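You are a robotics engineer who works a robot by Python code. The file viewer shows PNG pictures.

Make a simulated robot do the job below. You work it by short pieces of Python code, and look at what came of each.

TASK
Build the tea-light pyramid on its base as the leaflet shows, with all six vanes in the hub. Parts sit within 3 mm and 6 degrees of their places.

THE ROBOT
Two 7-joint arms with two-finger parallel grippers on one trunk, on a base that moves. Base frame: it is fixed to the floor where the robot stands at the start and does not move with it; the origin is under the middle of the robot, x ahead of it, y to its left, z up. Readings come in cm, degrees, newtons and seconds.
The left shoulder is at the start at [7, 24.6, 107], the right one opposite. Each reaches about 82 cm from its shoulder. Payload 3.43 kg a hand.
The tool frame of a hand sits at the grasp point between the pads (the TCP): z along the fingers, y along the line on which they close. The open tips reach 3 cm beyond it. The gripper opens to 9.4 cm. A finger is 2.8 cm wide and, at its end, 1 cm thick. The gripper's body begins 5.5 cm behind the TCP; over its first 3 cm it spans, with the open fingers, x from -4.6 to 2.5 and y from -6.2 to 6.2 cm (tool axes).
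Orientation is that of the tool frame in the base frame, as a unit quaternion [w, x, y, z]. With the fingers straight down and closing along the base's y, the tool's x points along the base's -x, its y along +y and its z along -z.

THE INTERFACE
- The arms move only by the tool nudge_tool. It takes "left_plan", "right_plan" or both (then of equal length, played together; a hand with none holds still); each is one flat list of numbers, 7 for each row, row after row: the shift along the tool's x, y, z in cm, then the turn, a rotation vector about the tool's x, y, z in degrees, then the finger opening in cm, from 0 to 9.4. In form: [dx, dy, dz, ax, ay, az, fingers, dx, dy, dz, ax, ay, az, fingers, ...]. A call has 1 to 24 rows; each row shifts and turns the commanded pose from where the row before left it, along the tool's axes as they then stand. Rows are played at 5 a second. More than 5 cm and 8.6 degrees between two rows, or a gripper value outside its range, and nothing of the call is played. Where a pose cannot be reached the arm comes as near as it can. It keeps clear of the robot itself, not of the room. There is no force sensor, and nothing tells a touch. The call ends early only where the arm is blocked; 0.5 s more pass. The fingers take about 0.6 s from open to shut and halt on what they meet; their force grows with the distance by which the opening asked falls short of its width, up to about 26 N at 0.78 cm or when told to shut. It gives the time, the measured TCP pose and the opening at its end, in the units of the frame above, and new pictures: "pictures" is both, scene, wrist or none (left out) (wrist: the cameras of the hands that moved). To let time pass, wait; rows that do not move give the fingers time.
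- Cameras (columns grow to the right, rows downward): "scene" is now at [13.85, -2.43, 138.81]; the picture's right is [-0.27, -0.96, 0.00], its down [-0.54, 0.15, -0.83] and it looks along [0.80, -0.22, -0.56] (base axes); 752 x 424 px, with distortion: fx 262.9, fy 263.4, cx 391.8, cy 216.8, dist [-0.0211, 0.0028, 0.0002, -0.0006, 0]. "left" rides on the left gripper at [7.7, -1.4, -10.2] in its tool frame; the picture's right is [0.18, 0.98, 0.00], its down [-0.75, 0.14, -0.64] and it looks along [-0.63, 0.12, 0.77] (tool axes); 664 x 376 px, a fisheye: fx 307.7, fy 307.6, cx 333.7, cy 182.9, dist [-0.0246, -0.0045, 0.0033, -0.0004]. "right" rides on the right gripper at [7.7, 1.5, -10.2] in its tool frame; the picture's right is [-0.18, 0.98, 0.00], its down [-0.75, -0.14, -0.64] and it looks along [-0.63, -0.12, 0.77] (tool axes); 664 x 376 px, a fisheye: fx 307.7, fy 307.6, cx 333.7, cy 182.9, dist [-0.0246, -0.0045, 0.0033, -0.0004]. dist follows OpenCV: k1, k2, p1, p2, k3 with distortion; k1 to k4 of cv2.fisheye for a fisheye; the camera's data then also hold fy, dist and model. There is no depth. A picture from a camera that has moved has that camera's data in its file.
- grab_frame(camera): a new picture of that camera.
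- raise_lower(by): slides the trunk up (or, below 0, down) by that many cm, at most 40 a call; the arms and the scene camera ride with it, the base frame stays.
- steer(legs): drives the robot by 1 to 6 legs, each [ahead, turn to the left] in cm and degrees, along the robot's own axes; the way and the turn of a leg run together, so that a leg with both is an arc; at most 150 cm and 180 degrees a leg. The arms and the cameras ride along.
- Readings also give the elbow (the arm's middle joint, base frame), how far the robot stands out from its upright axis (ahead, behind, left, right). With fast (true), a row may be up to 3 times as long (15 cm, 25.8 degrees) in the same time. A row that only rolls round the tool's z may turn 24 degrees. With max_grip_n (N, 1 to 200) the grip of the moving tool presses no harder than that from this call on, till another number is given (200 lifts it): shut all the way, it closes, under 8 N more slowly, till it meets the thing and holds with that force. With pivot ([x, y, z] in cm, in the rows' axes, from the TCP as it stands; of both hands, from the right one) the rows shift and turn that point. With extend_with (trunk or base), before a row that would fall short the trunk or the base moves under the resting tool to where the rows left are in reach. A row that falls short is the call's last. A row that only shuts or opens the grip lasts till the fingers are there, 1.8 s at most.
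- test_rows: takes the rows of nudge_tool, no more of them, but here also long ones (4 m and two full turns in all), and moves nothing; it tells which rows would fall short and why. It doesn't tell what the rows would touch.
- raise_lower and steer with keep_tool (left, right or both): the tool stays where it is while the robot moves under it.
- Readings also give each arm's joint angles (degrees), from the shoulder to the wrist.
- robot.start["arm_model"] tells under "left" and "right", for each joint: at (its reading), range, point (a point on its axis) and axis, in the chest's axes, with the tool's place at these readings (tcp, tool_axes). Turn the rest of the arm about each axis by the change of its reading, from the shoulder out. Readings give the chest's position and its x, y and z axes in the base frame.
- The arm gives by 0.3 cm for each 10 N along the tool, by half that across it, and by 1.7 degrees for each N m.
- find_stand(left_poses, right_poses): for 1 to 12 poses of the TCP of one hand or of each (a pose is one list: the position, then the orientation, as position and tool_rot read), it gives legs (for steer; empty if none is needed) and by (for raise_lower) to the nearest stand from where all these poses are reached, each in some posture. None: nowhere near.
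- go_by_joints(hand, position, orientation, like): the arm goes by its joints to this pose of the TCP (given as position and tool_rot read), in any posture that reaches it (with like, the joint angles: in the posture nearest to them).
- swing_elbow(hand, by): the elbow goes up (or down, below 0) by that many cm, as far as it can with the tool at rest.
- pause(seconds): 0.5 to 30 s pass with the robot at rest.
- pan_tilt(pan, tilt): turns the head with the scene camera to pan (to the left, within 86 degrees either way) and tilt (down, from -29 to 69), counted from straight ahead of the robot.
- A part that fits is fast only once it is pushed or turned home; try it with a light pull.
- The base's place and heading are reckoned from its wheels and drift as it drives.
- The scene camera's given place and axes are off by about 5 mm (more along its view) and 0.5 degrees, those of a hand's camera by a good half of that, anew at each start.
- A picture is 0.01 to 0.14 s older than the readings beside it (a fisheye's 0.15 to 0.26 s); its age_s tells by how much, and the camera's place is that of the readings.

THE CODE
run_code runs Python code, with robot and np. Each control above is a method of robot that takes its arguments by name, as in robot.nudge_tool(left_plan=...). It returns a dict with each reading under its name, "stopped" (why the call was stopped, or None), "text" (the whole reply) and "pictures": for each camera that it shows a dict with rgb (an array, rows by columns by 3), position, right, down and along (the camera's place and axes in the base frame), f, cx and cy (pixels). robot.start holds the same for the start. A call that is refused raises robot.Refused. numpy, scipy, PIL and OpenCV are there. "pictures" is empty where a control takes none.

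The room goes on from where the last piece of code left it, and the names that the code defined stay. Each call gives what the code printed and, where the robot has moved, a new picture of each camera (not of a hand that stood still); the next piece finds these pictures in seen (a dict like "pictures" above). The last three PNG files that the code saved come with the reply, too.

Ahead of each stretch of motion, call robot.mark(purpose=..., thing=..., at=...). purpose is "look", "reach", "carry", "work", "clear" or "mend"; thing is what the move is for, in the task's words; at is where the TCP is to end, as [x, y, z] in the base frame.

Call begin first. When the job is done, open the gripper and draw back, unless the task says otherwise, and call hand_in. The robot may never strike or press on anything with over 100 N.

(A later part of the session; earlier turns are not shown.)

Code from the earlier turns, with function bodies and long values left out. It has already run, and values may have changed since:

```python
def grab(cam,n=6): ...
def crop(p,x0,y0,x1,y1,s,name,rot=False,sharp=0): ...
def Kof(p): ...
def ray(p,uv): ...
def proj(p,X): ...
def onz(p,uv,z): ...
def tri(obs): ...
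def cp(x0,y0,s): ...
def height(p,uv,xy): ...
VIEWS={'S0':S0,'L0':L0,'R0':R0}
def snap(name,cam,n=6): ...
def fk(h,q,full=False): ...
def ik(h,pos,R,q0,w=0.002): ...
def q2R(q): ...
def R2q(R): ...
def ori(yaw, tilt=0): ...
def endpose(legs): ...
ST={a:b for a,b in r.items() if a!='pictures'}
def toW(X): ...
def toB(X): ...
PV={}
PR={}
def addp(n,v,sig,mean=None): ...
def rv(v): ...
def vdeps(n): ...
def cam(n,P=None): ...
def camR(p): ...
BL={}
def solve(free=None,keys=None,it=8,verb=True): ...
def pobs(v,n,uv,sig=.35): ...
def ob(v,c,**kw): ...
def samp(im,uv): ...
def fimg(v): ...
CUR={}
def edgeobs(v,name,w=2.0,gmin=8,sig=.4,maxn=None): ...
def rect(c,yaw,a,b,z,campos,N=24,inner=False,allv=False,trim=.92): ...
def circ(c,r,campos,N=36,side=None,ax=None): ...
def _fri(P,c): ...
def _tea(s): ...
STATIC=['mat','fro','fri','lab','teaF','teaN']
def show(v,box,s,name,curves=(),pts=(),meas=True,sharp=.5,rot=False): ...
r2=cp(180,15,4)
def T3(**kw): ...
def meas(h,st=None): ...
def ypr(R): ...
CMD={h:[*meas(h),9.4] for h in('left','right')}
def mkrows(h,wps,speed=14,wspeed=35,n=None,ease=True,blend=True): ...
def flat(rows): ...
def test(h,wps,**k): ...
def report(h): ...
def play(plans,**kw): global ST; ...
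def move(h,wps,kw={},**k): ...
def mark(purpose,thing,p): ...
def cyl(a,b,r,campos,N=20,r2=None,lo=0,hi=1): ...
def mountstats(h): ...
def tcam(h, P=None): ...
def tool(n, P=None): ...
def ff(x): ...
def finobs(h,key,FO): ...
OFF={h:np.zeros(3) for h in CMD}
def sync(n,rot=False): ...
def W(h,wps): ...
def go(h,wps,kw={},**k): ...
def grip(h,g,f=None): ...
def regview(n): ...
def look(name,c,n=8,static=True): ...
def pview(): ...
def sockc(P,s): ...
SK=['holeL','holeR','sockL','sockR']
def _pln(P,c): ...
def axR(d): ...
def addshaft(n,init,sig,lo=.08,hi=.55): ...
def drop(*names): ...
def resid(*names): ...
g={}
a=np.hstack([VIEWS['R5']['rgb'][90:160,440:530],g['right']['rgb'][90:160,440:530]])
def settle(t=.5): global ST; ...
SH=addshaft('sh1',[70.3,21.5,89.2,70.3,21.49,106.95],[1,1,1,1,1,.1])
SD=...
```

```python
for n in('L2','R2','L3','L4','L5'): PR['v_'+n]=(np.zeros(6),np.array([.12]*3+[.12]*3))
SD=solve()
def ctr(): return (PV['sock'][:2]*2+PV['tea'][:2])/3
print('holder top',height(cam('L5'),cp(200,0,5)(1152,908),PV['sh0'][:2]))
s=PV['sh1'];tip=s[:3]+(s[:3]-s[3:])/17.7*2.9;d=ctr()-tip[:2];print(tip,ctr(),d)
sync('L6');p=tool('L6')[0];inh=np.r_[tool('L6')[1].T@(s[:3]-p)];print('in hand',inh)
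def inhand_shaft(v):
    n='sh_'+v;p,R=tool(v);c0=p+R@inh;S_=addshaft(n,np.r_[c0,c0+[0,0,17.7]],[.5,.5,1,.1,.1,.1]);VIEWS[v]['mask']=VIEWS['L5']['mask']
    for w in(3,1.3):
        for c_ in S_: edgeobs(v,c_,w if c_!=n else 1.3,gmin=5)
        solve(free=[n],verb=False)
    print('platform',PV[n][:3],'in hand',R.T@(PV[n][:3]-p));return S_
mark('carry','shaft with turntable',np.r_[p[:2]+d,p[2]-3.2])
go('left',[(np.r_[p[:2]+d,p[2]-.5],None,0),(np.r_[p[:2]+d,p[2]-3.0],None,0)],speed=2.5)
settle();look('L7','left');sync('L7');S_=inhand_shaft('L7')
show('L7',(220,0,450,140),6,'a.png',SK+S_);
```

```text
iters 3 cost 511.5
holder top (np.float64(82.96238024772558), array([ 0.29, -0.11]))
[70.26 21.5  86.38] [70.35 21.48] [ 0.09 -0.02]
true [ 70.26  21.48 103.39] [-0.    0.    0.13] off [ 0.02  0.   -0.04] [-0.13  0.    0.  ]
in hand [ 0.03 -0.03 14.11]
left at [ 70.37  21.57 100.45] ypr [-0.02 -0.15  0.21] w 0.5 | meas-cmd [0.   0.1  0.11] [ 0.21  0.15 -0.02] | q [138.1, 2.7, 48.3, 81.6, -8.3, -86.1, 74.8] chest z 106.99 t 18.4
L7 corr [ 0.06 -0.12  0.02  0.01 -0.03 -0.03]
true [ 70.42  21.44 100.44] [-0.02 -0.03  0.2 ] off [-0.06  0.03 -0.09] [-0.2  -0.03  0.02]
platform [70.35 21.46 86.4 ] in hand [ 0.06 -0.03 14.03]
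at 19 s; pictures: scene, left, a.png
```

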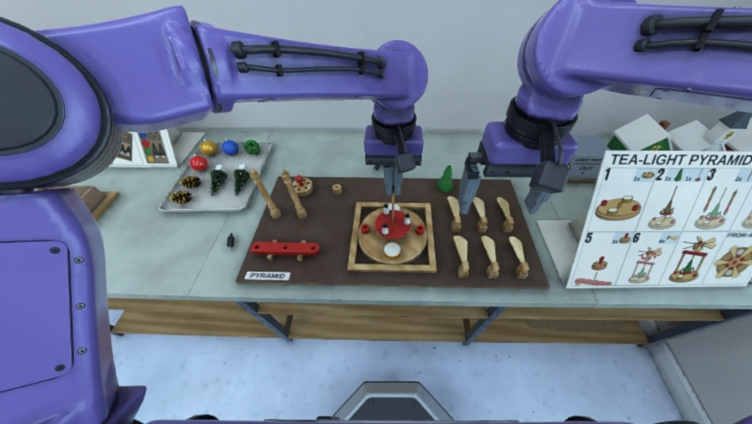

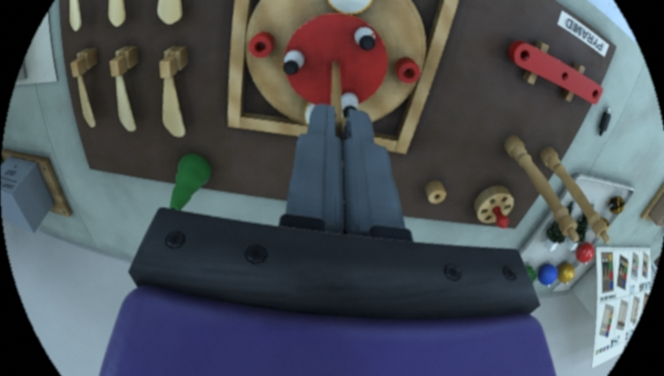

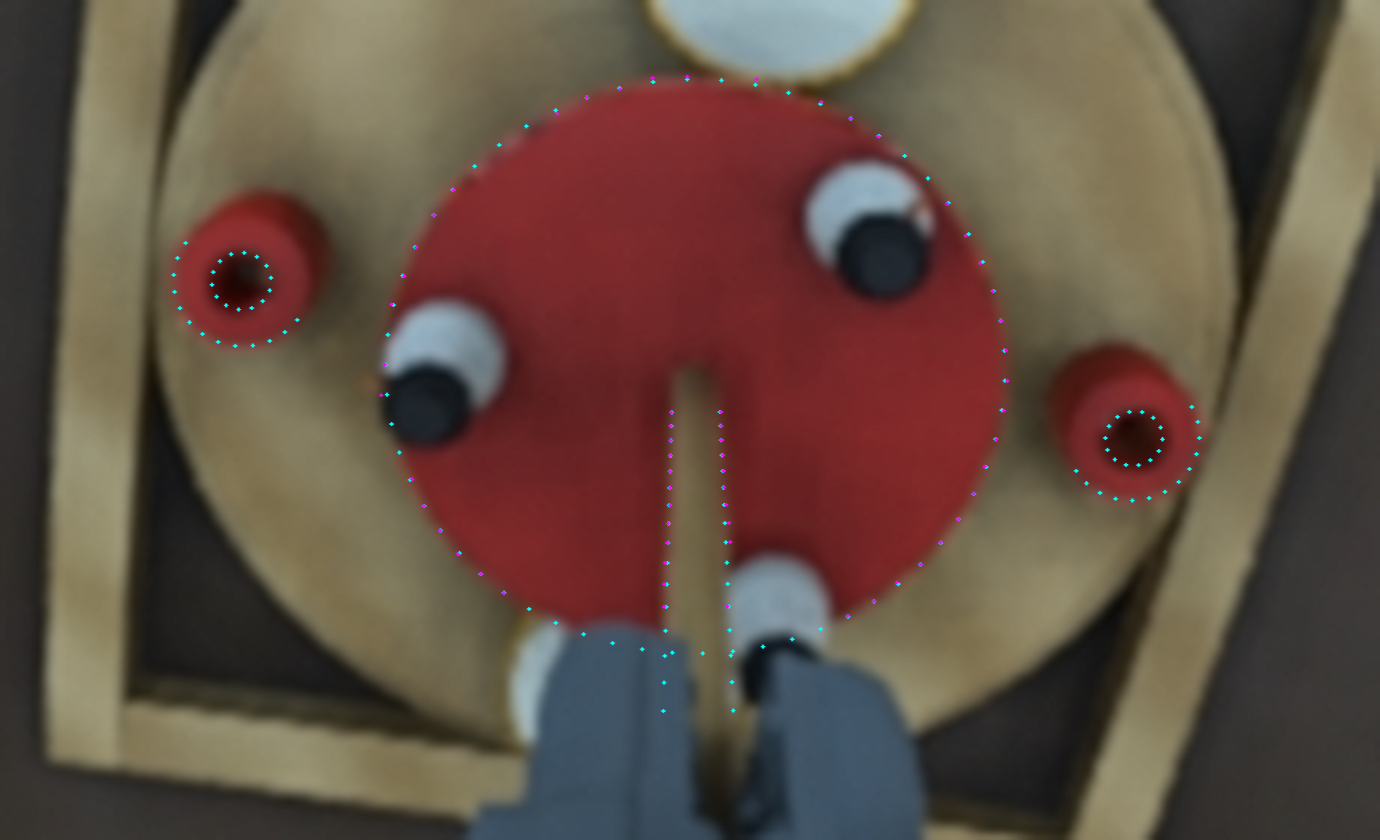

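```python
def dz(h,d,speed=1.5,g=None,dxy=(0,0)):
    r=move(h,[(CMD[h][0]+[dxy[0],dxy[1],d],None,g)],speed=speed);return r
dz('left',-.65);settle();look('L8','left');sync('L8');S_=inhand_shaft('L8')
```

```text
left at [70.35 21.49 99.85] ypr [-0.02 -0.02  0.11] w 0.5 | meas-cmd [-0.01  0.02  0.16] [ 0.11  0.02 -0.02] | q [136.9, 3.4, 49.3, 82.2, -10.3, -85.6, 75.7] chest z 107.02 t 20.1
L8 corr [ 0.06 -0.02  0.02 -0.01 -0.09  0.02]
true [70.4  21.43 99.88] [-0.01  0.05  0.21] off [-0.04  0.03 -0.18] [-0.21  0.05  0.01]
platform [70.35 21.46 85.86] in hand [ 0.07 -0.03 14.02]
at 21 s; pictures: scene, left
```

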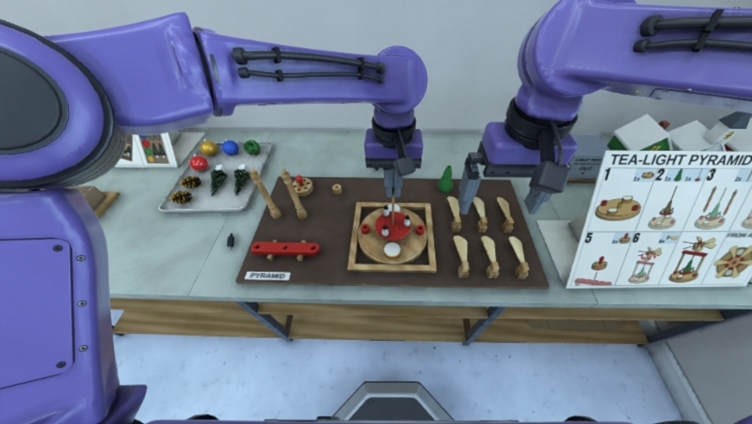

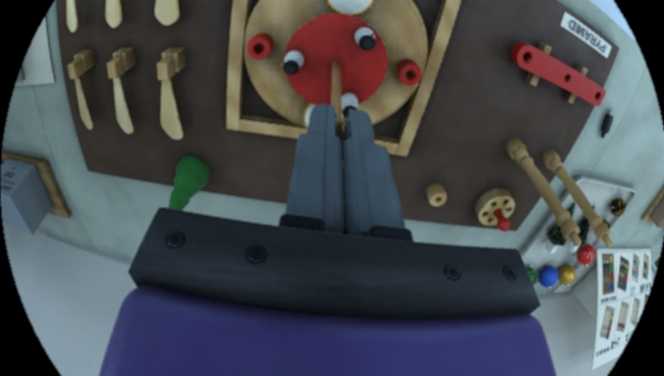

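```python
mark('work','shaft with turntable',tool('L8')[0])
dz('left',-.25);settle();look('L9','left');sync('L9');S_=inhand_shaft('L9')
```

```text
left at [70.33 21.48 99.97] ypr [-0.02  0.19  0.26] w 0.5 | meas-cmd [-0.03  0.02  0.53] [ 0.26 -0.19 -0.02] | q [137.0, 3.4, 49.2, 82.3, -10.4, -85.4, 75.6] chest z 107.09 t 21.0
L9 corr [ 0.05 -0.04 -0.09 -0.03 -0.01  0.01]
true [70.37 21.43 99.87] [-0.02  0.16  0.21] off [-0.01  0.03 -0.43] [-0.21  0.16  0.02]
platform [70.36 21.46 85.85] in hand [ 0.06 -0.03 14.02]
at 22 s; pictures: scene
```

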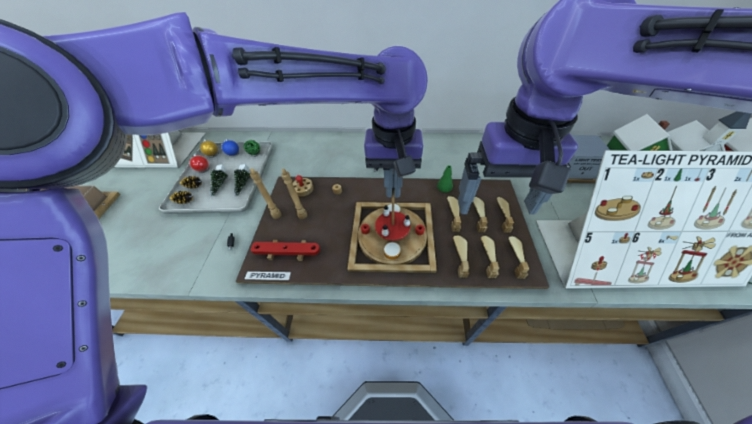

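```python
for n in('L8','L9'): PR['v_'+n]=(np.zeros(6),np.array([.1]*3+[.1]*3))
def vcam(h,p,R):
    t=tcam(h);c=dict(t);c['position']=np.array(p)+R@t['position'];c['R']=R@t['R'];return c
top=np.r_[ctr(),103.5]
print(PV['pRt'],PV['pLt'],PV['treeT'])
for yaw in(0,-20,-40,-60,-90):
    for z in(102,106):
        c=vcam('left',[76.5,45.6,z],ori(yaw));print(yaw,z,proj(c,top),proj(c,top-[0,0,8]),proj(c,[76.5,45.6,83]))
# tree model: stacked cones
show('L7',(155,140,225,215),12,'a.png');show('L4',(10,30,100,110),12,'b.png');show('R2',(340,180,400,240),12,'c.png');
print('hat',T3(L6=cp(240,0,7)(890,303),R6=cp(400,60,8)(886,443),S6=cp(355,175,10)(300,418)))
```

```text
[76.51 45.5  97.26] [76.56 52.46 97.13] [87.46  6.59 88.99]
0 102 [-47.29  53.4 ] [31.95 11.23] [335.44  48.42]
0 106 [-5.43 28.81] [64.37 -1.2 ] [335.33  39.31]
-20 102 [-15.71 165.34] [ 43.51 107.85] [335.44  48.42]
-20 106 [ 14.7  133.64] [69.82 87.14] [335.33  39.31]
-40 102 [ 41.48 248.38] [ 83.18 185.17] [335.44  48.42]
-40 106 [ 62.48 214.53] [102.78 160.14] [335.33  39.31]
-60 102 [112.42 307.16] [140.11 242.45] [335.44  48.42]
-60 106 [126.19 273.09] [153.59 215.4 ] [335.33  39.31]
-90 102 [231.65 357.89] [243.03 293.37] [335.44  48.42]
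-90 106 [237.26 324.35] [248.73 265.29] [335.33  39.31]
hat (array([67.29, 23.07, 92.71]), np.float64(0.22))
at 22 s; pictures: a.png, b.png, c.png
```

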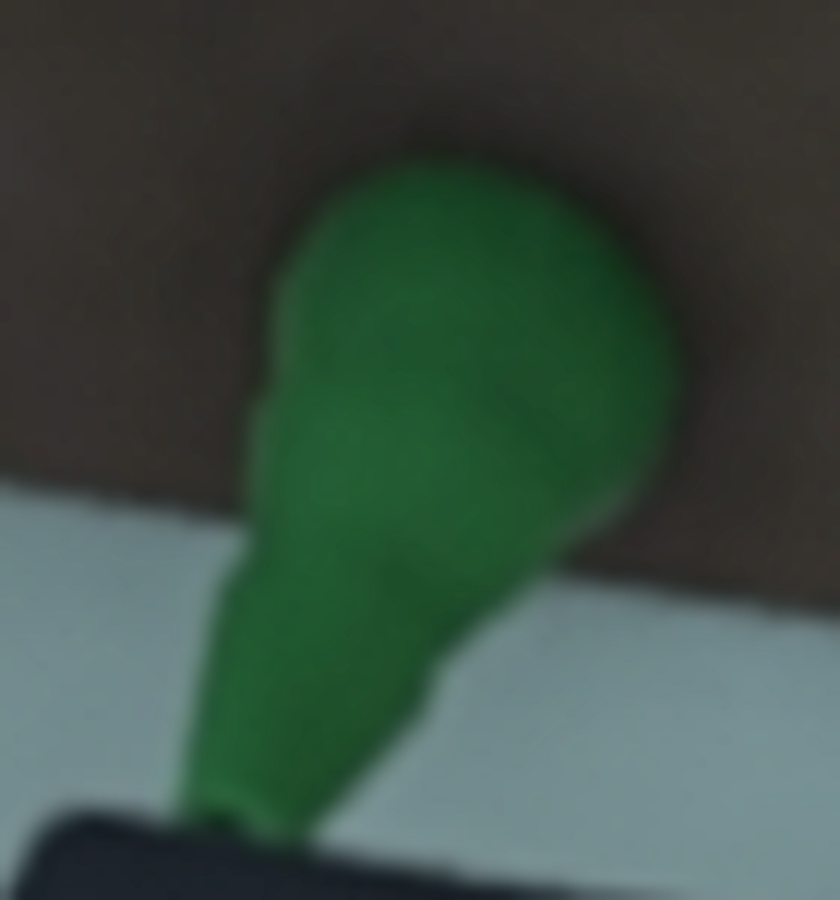

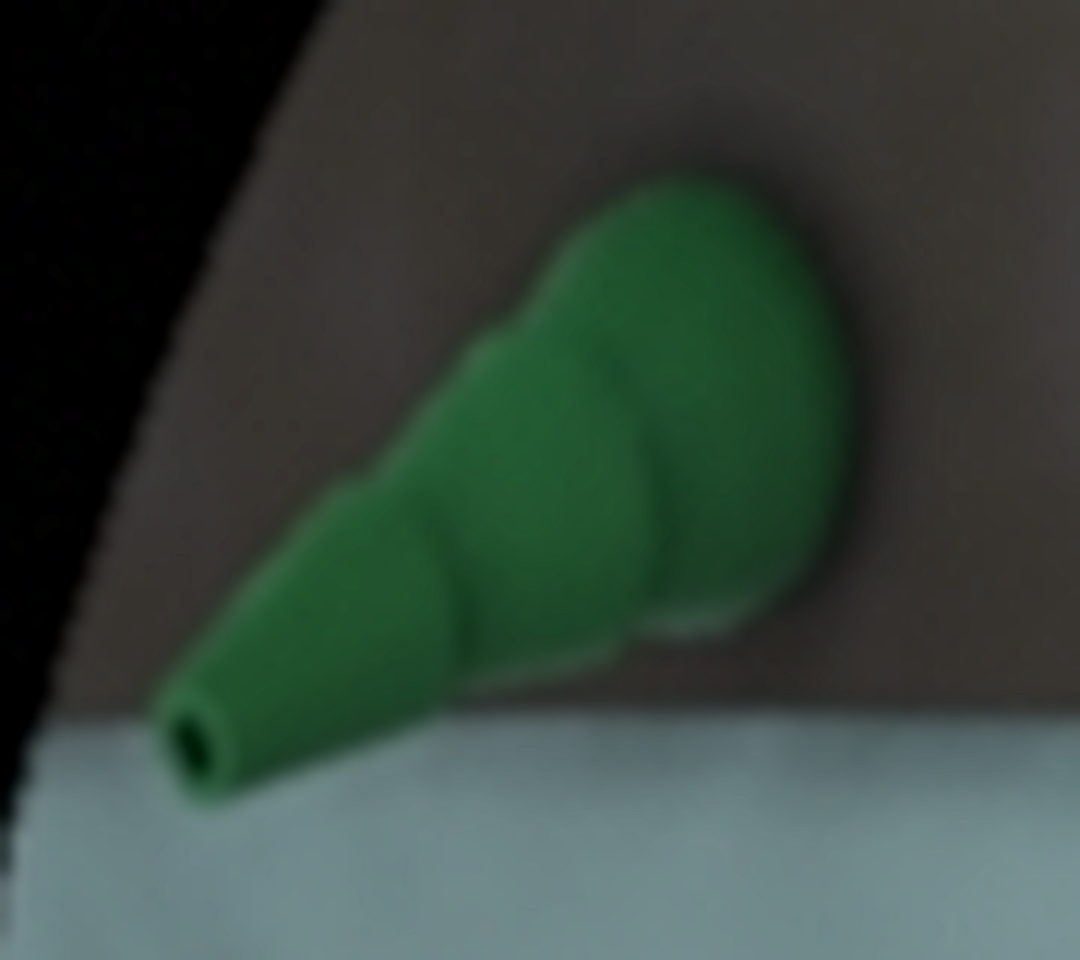

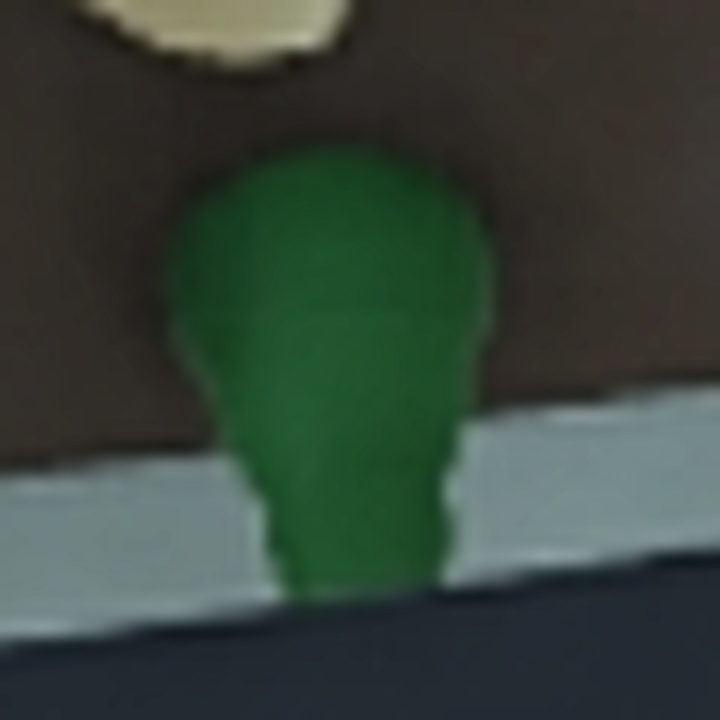

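```python
OFF['left'][2]=-.04
p=tool('L9')[0]
hov=np.r_[PV['pRt'][:2],103.5]
wp=[(p+[0,0,4],None,3.0),(p+[0,0,7.5],None,3.5),(p+[.6,2.5,9],ori(-4),3.5),(hov+[-1,-5,3],ori(-33),3.5),(hov,ori(-40),3.5)]
mark('clear','shaft with turntable',hov)
go('left',[(p,None,0)],speed=3);grip('left',2.0)
go('left',wp,speed=14)
settle();look('L10','left');sync('L10');look('S10','scene',4);look('R10','right')
show('L10',(0,60,200,300),4,'a.png',STATIC);show('S10',(360,140,430,260),8,'b.png');show('L10',(260,0,480,180),6,'c.png');
```

```text
left at [ 70.35  21.49 100.02] ypr [-0.02 -0.03  0.23] w 0.5 | meas-cmd [-0.01  0.02  0.19] [ 0.23  0.03 -0.02] | q [137.2, 3.4, 49.2, 82.3, -10.1, -85.6, 75.6] chest z 106.93 t 22.2
left at [70.31 21.44 99.99] ypr [-0.02 -0.03  0.23] w 2.01 | meas-cmd [-0.05 -0.02  0.16] [ 0.23  0.03 -0.02] | q [137.1, 3.3, 49.2, 82.2, -10.1, -85.7, 75.6] chest z 106.94 t 22.8
left at [ 76.66  45.52 103.66] ypr [-40.07  -0.1   -0.05] w 3.45 | meas-cmd [ 0.16 -0.01  0.2 ] [ 0.02  0.11 -0.07] | q [131.8, 35.8, 52.9, 79.8, -22.5, -106.2, 25.3] chest z 107.2 t 26.4
L10 corr [ 0.05 -0.03 -0.07  0.04  0.04 -0.05]
true [ 76.69  45.46 103.59] [-40.14  -0.19  -0.05] off [-0.19  0.07 -0.13] [-0.09 -0.18  0.14]
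S10 corr [-0.   -0.01 -0.01 -0.02 -0.02  0.01]
R10 corr [ 0.03 -0.01  0.02  0.01 -0.03  0.  ]
at 27 s; pictures: scene, left, a.png, b.png, c.png
```

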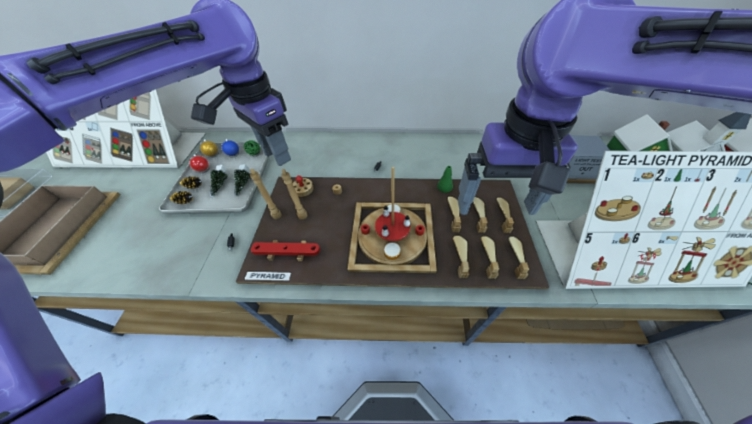

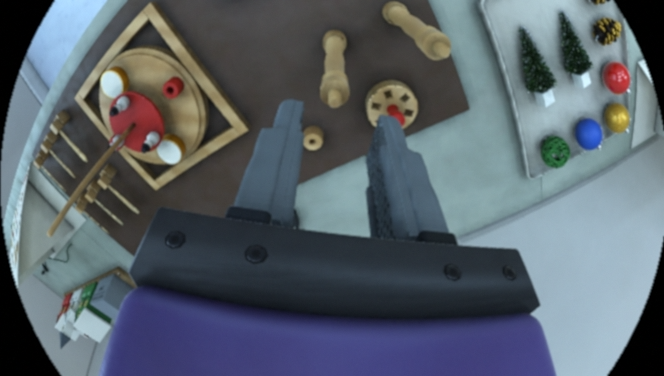

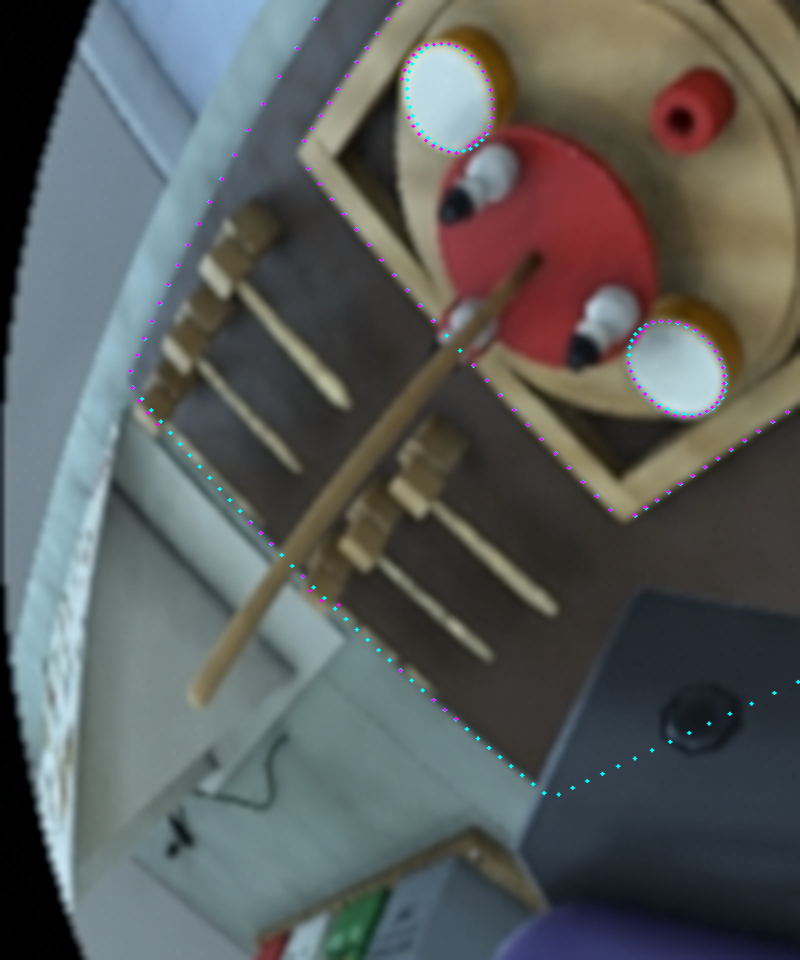

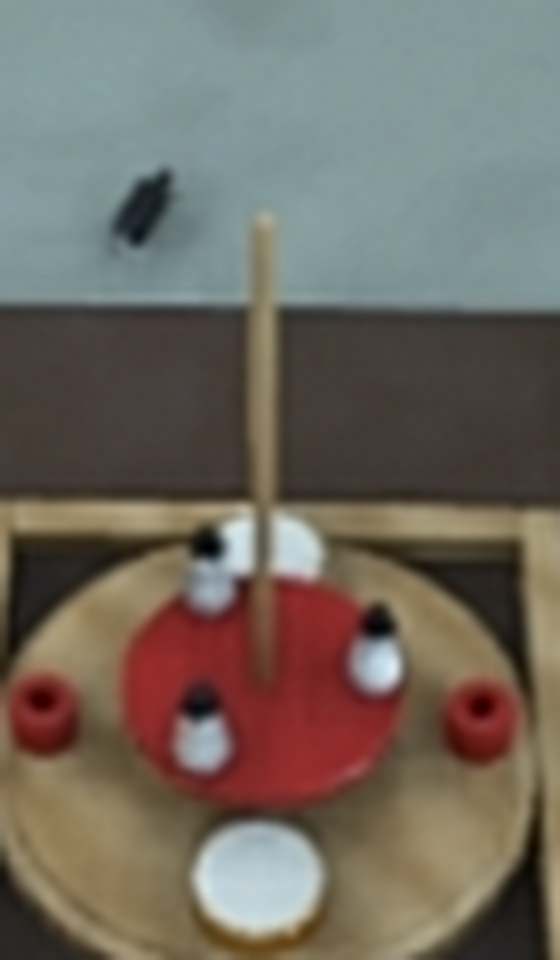

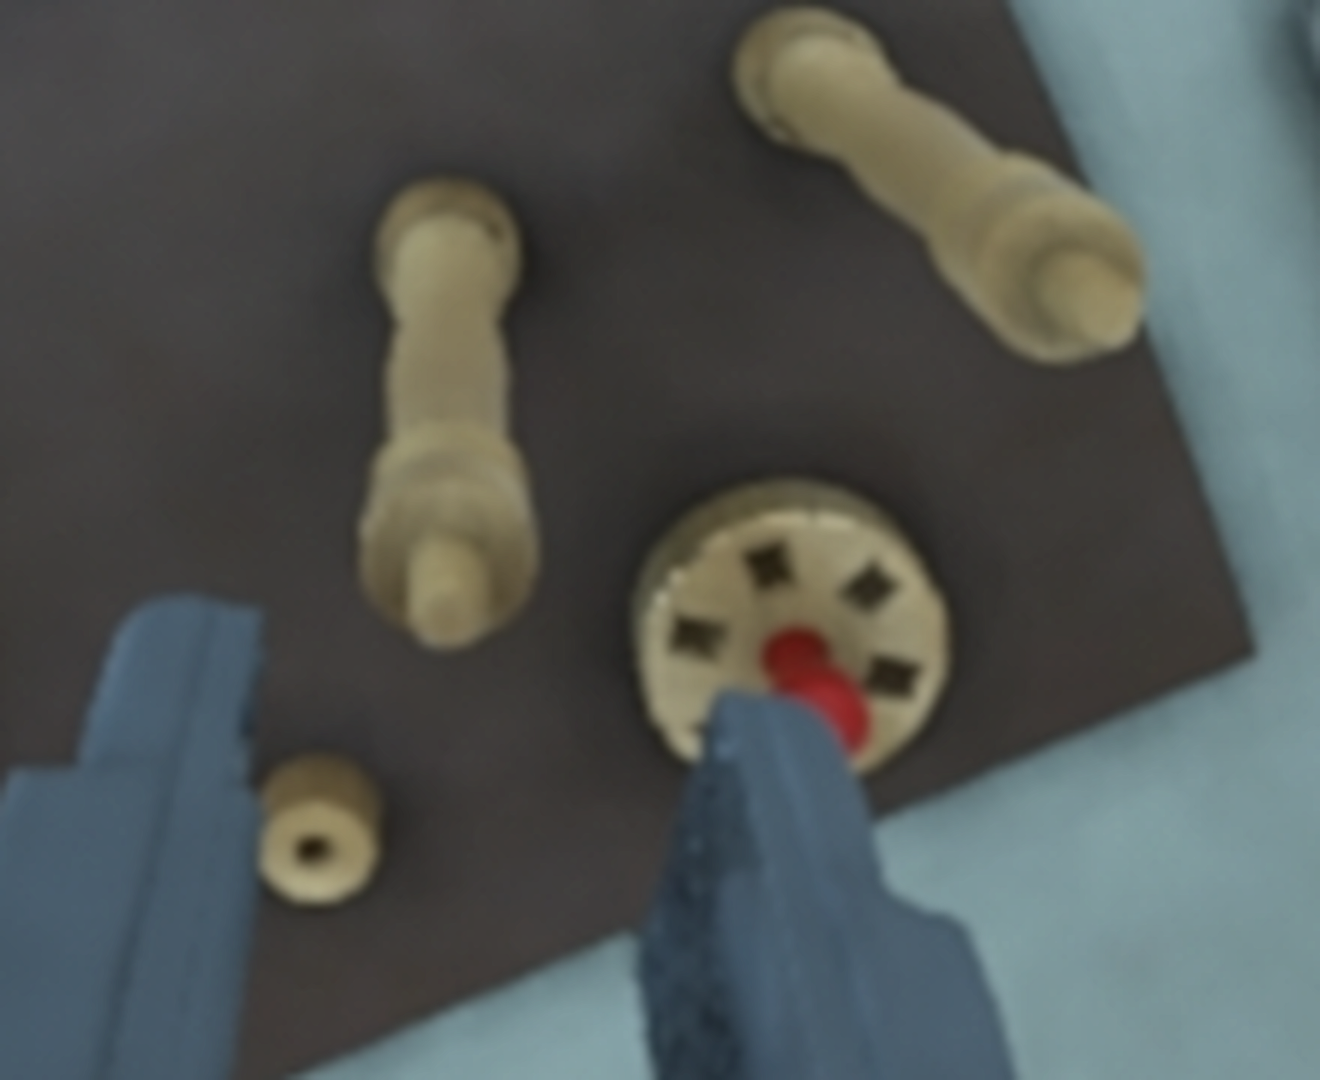

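```python
def fit(views,curves,ws=(3,1.5),free=None,gmin=5,thin=()):
    for w in ws:
        for v in views:
            for c_ in curves: edgeobs(v,c_,min(w,1.3) if (c_ in thin and v[0]=='S') else w,gmin=gmin)
        SD=solve(free=free,verb=False)
    return SD
SH2=addshaft('sh2',np.r_[ctr(),85.85,ctr(),103.5],[.3,.3,.3,1,1,.1],lo=.15,hi=.95)
VIEWS['R10']['mask']=VIEWS['R5']['mask']
for c_ in ['holeL','sockL']: edgeobs('L10',c_,1.5,gmin=5)
SD=fit(['L10','S10','R10'],SH2,(3,2,1.3),thin=['sh2'])
print(PV['sh2'],SD['sh2'],ctr());resid(*SH2)
print('top',height(cam('L10'),cp(0,60,4)(198,698),PV['sh2'][3:5]))
TILT=47
Rg=ori(15,TILT);zax=Rg[:,2];cross=np.r_[PV['treeT'][:2],87.9]
pre=cross-7.5*zax
wp=[(pre+[-6,-.5,4.5],ori(11,35),7),(pre,Rg,5.5)]
test('right',wp+[(cross-.5*zax,None,None),(cross+[0,0,22],ori(25,TILT),None)],speed=30,wspeed=40)
mark('reach','tree',pre)
go('right',wp,speed=14,wspeed=30)
settle();look('R11','right');sync('R11');look('S11','scene',4)
show('R11',(150,0,520,260),4,'a.png',STATIC);
```

```text
[ 70.33  21.55  85.84  70.32  21.59 103.5 ] [0.05 0.03 0.08 0.05 0.04 0.1 ] [70.31 21.53]
L10 sh2 24 -0.09 0.19; L10 sh2f 27 0.12 0.17; L10 sh2n 14 0.39 0.39; S10 sh2 25 -0.18 0.20; S10 sh2f 20 0.13 0.13; S10 sh2n 21 0.10 0.13; R10 sh2 24 -0.02 0.12; R10 sh2f 9 -0.03 0.06; R10 sh2n 14 0.17 0.28; 
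top (np.float64(103.59168060827861), array([-0.53, -0.33]))
13 rows, max 5.89 7.86
every row is in reach
right at [81.94  5.33 92.96] ypr [15.23 46.67 -0.23] w 5.48 | meas-cmd [-0.16  0.11 -0.05] [-0.24  0.28  0.06] | q [126.3, 41.9, 45.0, 108.8, -107.3, -41.5, 81.0] chest z 107.02 t 30.0
R11 corr [ 0.06 -0.06 -0.11  0.05 -0.03 -0.11]
true [82.    5.26 92.86] [15.09 46.71 -0.15] off [ 0.11 -0.03  0.16] [ 0.17 -0.25  0.02]
S11 corr [ 0.   -0.02 -0.    0.01 -0.01 -0.  ]
at 31 s; pictures: scene, right, a.png
```

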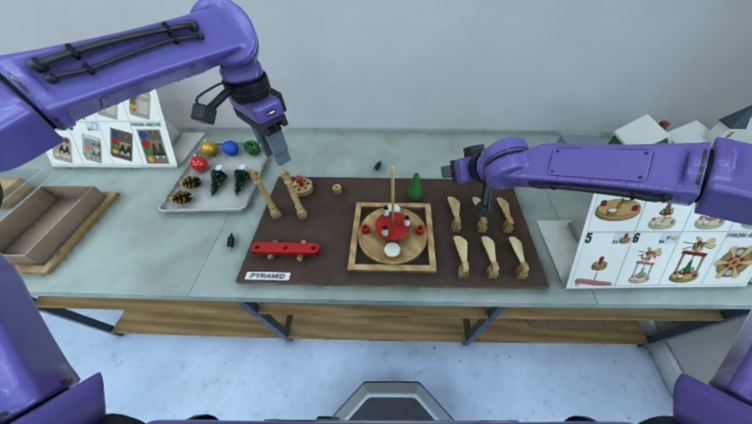

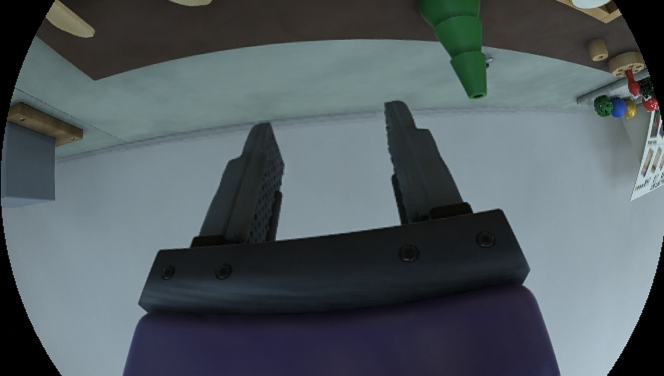

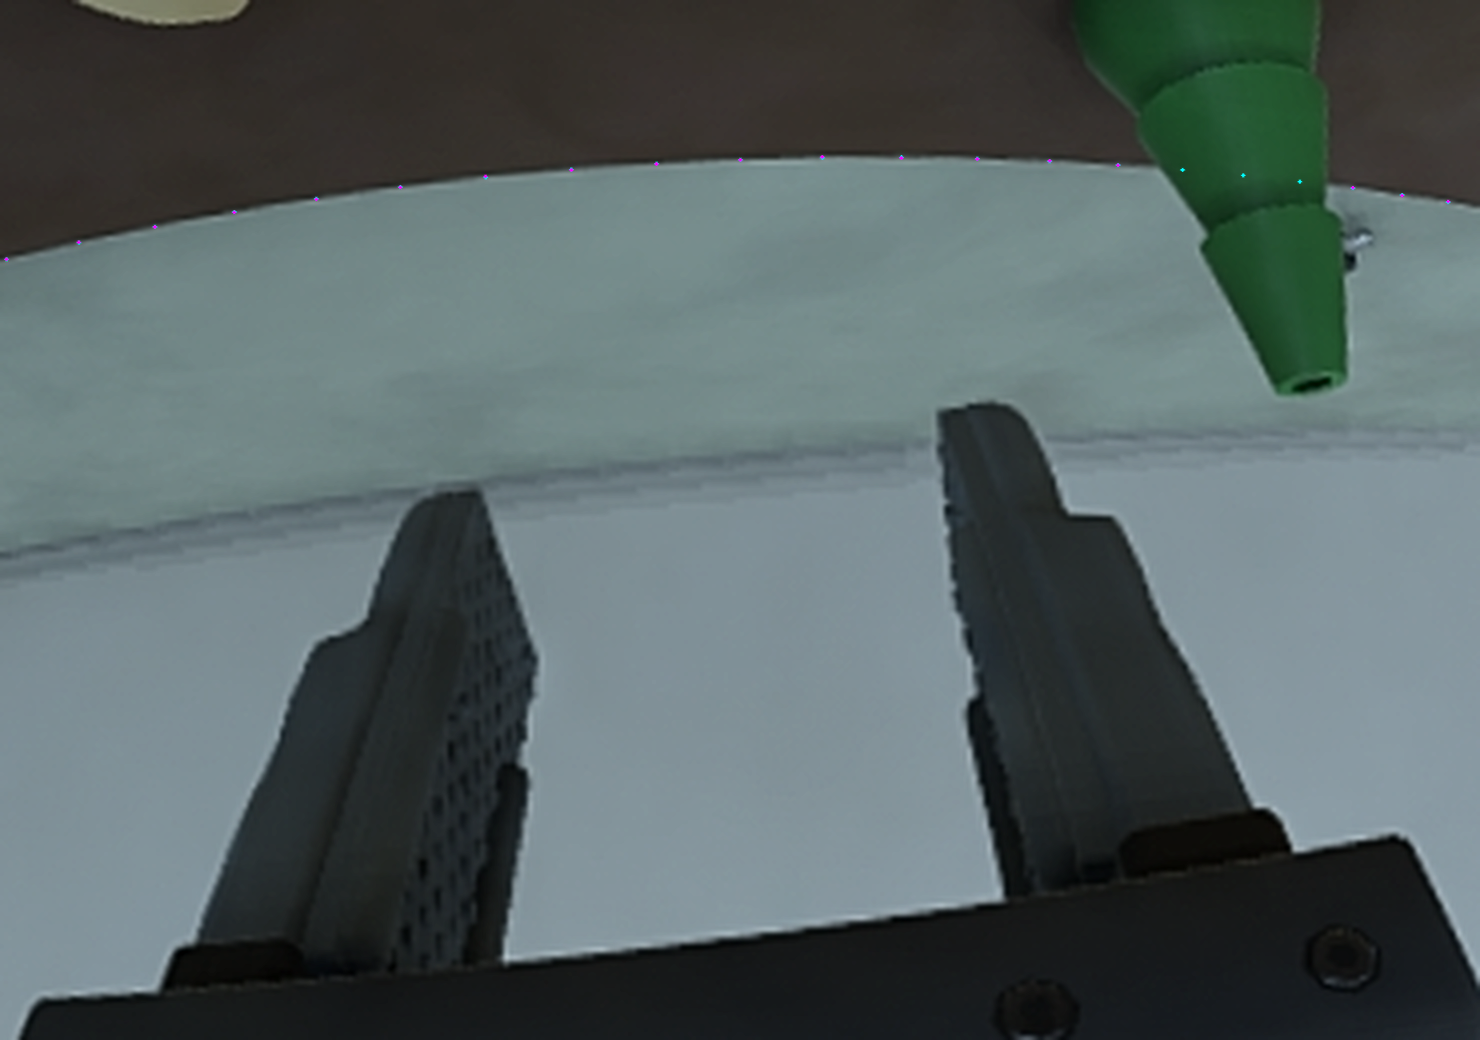

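```python
look('L11','left')
d=np.abs(VIEWS['S11']['rgb'].astype(int)-VIEWS['S10']['rgb']).max(2).clip(0,60)*4
a=np.vstack([VIEWS['S10']['rgb'][150:300,230:570],VIEWS['S11']['rgb'][150:300,230:570],np.dstack([d[150:300,230:570]]*3).astype(np.uint8)])
crop(a,0,0,340,450,3,'a.png')
show('S11',(395,160,445,210),14,'b.png');show('L11',(0,60,330,300),4,'c.png',STATIC);
```

```text
L11 corr [ 0.02 -0.01 -0.05  0.04  0.04 -0.02]
at 31 s; pictures: a.png, b.png, c.png
```

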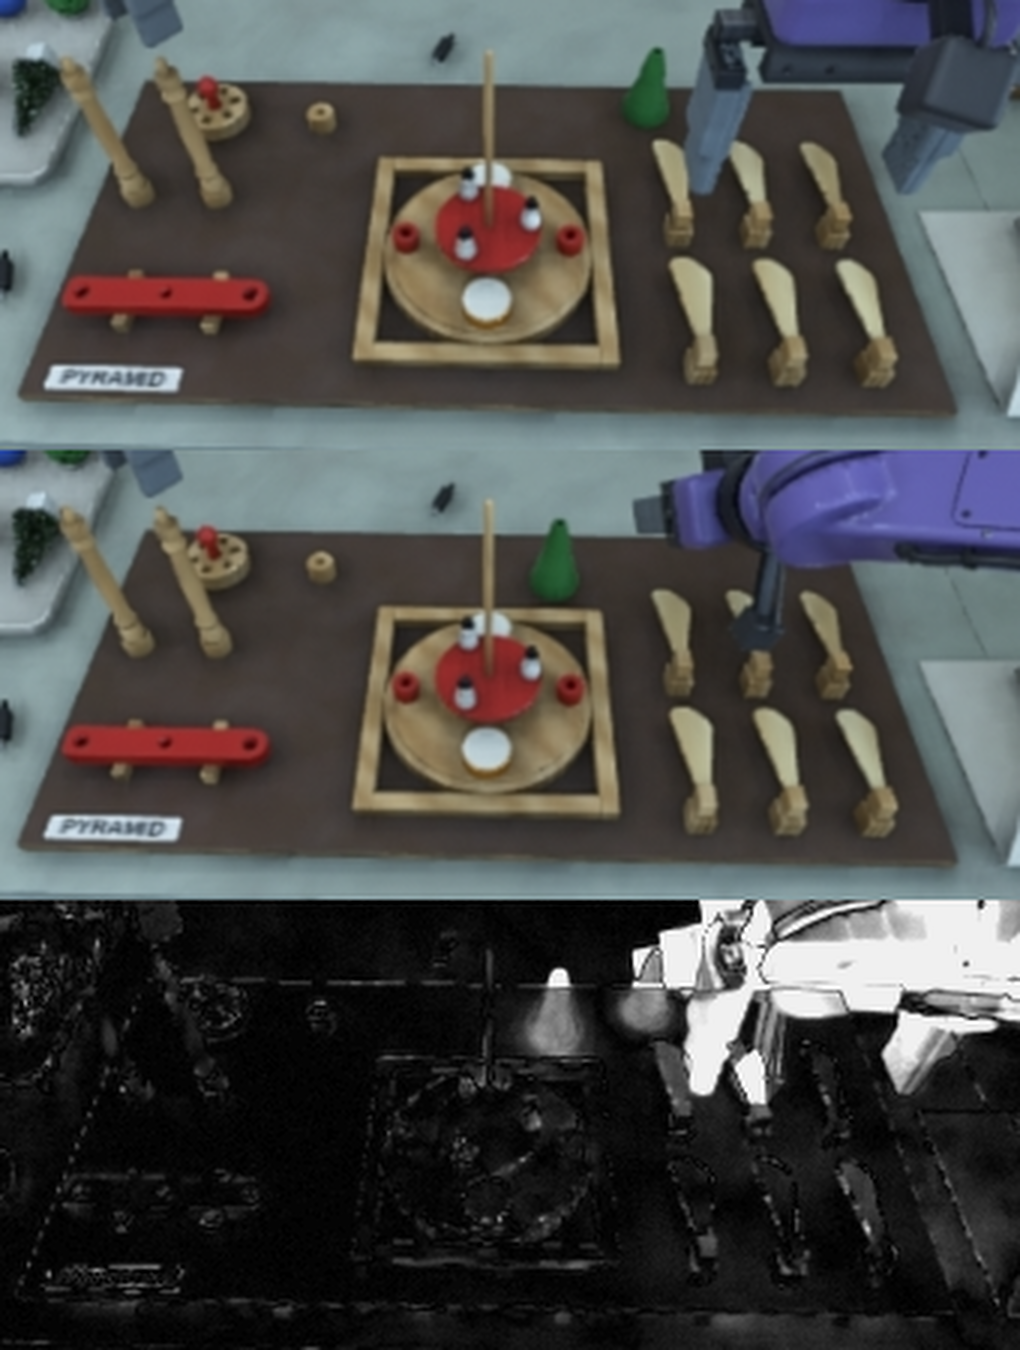

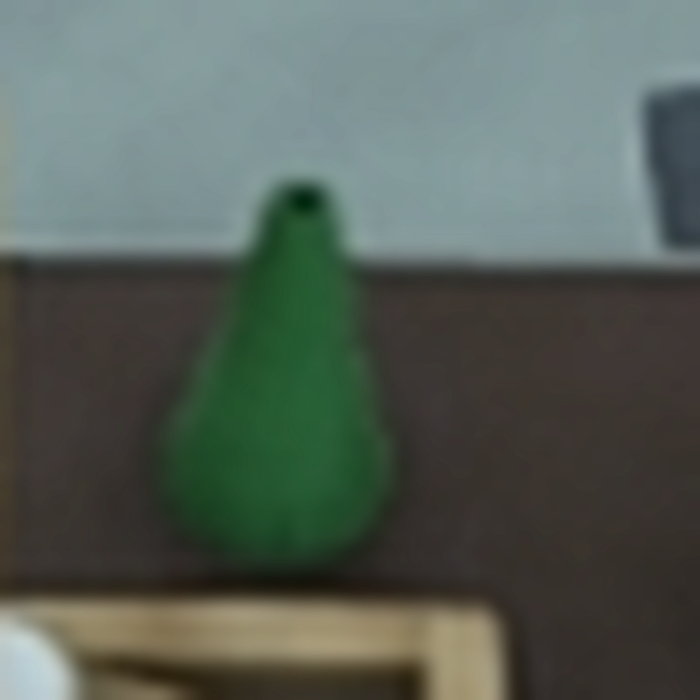

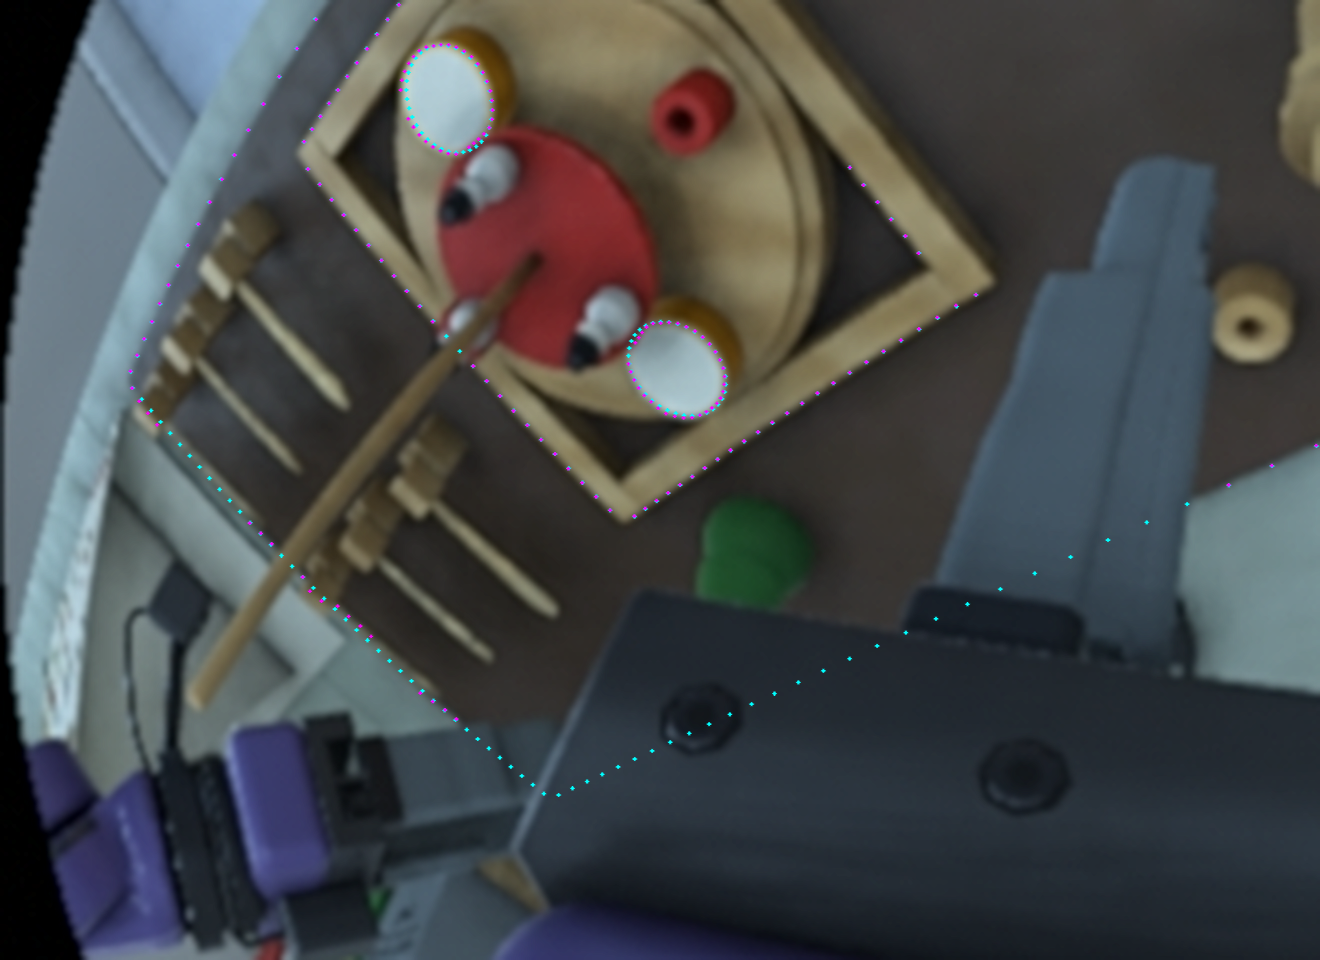

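```python
c4=cp(150,0,4)
finobs('right',0,[(1,-1,5.48,c4(481,489)),(-1,-1,5.48,c4(539,660)),(1,1,5.48,c4(938,410)),(1,-1,9.4,r2(217,458)),(-1,-1,9.4,r2(286,626)),(1,1,9.4,r2(977,329))])
print(T3(R11=c4(1311,382),S11=cp(395,160,14)(301,199)))
# tree shape: tier i from h[i] to h[i+1], radius rb[i] at its foot, rt[i] at its top
addp('trs',[0.0,2.7,5.3,8.0, 2.15,1.7,1.15, 1.45,1.0,.55],[.02,.5,.5,.3]+[.3]*6)
def addtree(n,init,sig):
    addp(n,init,sig)
    def fr(P):
        b=P[n][:3];A=axR([np.tan(np.radians(P[n][3])),np.tan(np.radians(P[n][4])),1]);return b,A
    def side(P,c):
        b,A=fr(P);s=P['trs'];o=[cyl(b+A[:,2]*s[i],b+A[:,2]*s[i+1],s[4+i],c,N=7,r2=s[7+i],lo=.2,hi=.8) for i in range(3)]
        # exact silhouette of a cone
        Xs=[];Ts=[];V=[]
        for i in range(3):
            k=(s[4+i]-s[7+i])/(s[i+1]-s[i]);apex=b+A[:,2]*(s[i]+s[4+i]/k);v=A.T@(c-apex);rho=np.hypot(v[0],v[1]);cs=-k*v[2]/rho
            for sg in(1,-1):
                a=np.arctan2(v[1],v[0])+sg*np.arccos(np.clip(cs,-1,1));D=A@[np.cos(a),np.sin(a),0]
                p0=b+A[:,2]*s[i]+D*s[4+i];p1=b+A[:,2]*s[i+1]+D*s[7+i];t=np.linspace(.15,.7,7)[:,None]
                Xs.append(p0+(p1-p0)*t);Ts.append(np.tile((p1-p0)/np.linalg.norm(p1-p0),(7,1)));V.append(np.full(7,abs(cs)<.9))
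        return np.vstack(Xs),np.vstack(Ts),np.concatenate(V)
    def rim(i):
        def f(P,c):
            b,A=fr(P);s=P['trs'];X,T,V=circ(b+A[:,2]*s[i],s[4+i],c,N=28,side='near',ax=A);return X,T,V
        return f
    def top(P,c):
        b,A=fr(P);s=P['trs'];return circ(b+A[:,2]*s[3],s[9],c,N=14,side='far',ax=A)
    for k,f in(('s',side),('r0',rim(0)),('r1',rim(1)),('r2',rim(2)),('t',top)): CUR[n+k]=([n,'trs'],f)
    return [n+k for k in('s','r0','r1','r2','t')]
X,_=T3(R11=c4(1311,382),S11=cp(395,160,14)(301,199))
TR1=addtree('tr1',[X[0],X[1],80.95,0,0],[1,1,.03,.05,.05]);TR0=addtree('tr0',[*PV['treeT'][:2],80.95,0,0],[1,1,.03,.05,.05])
show('R11',(400,0,520,110),9,'a.png',TR1);show('L4',(10,30,100,110),12,'b.png',TR0);
```

```text
(array([84.5 , 15.53, 88.88]), np.float64(0.2))
at 31 s; pictures: a.png, b.png
```

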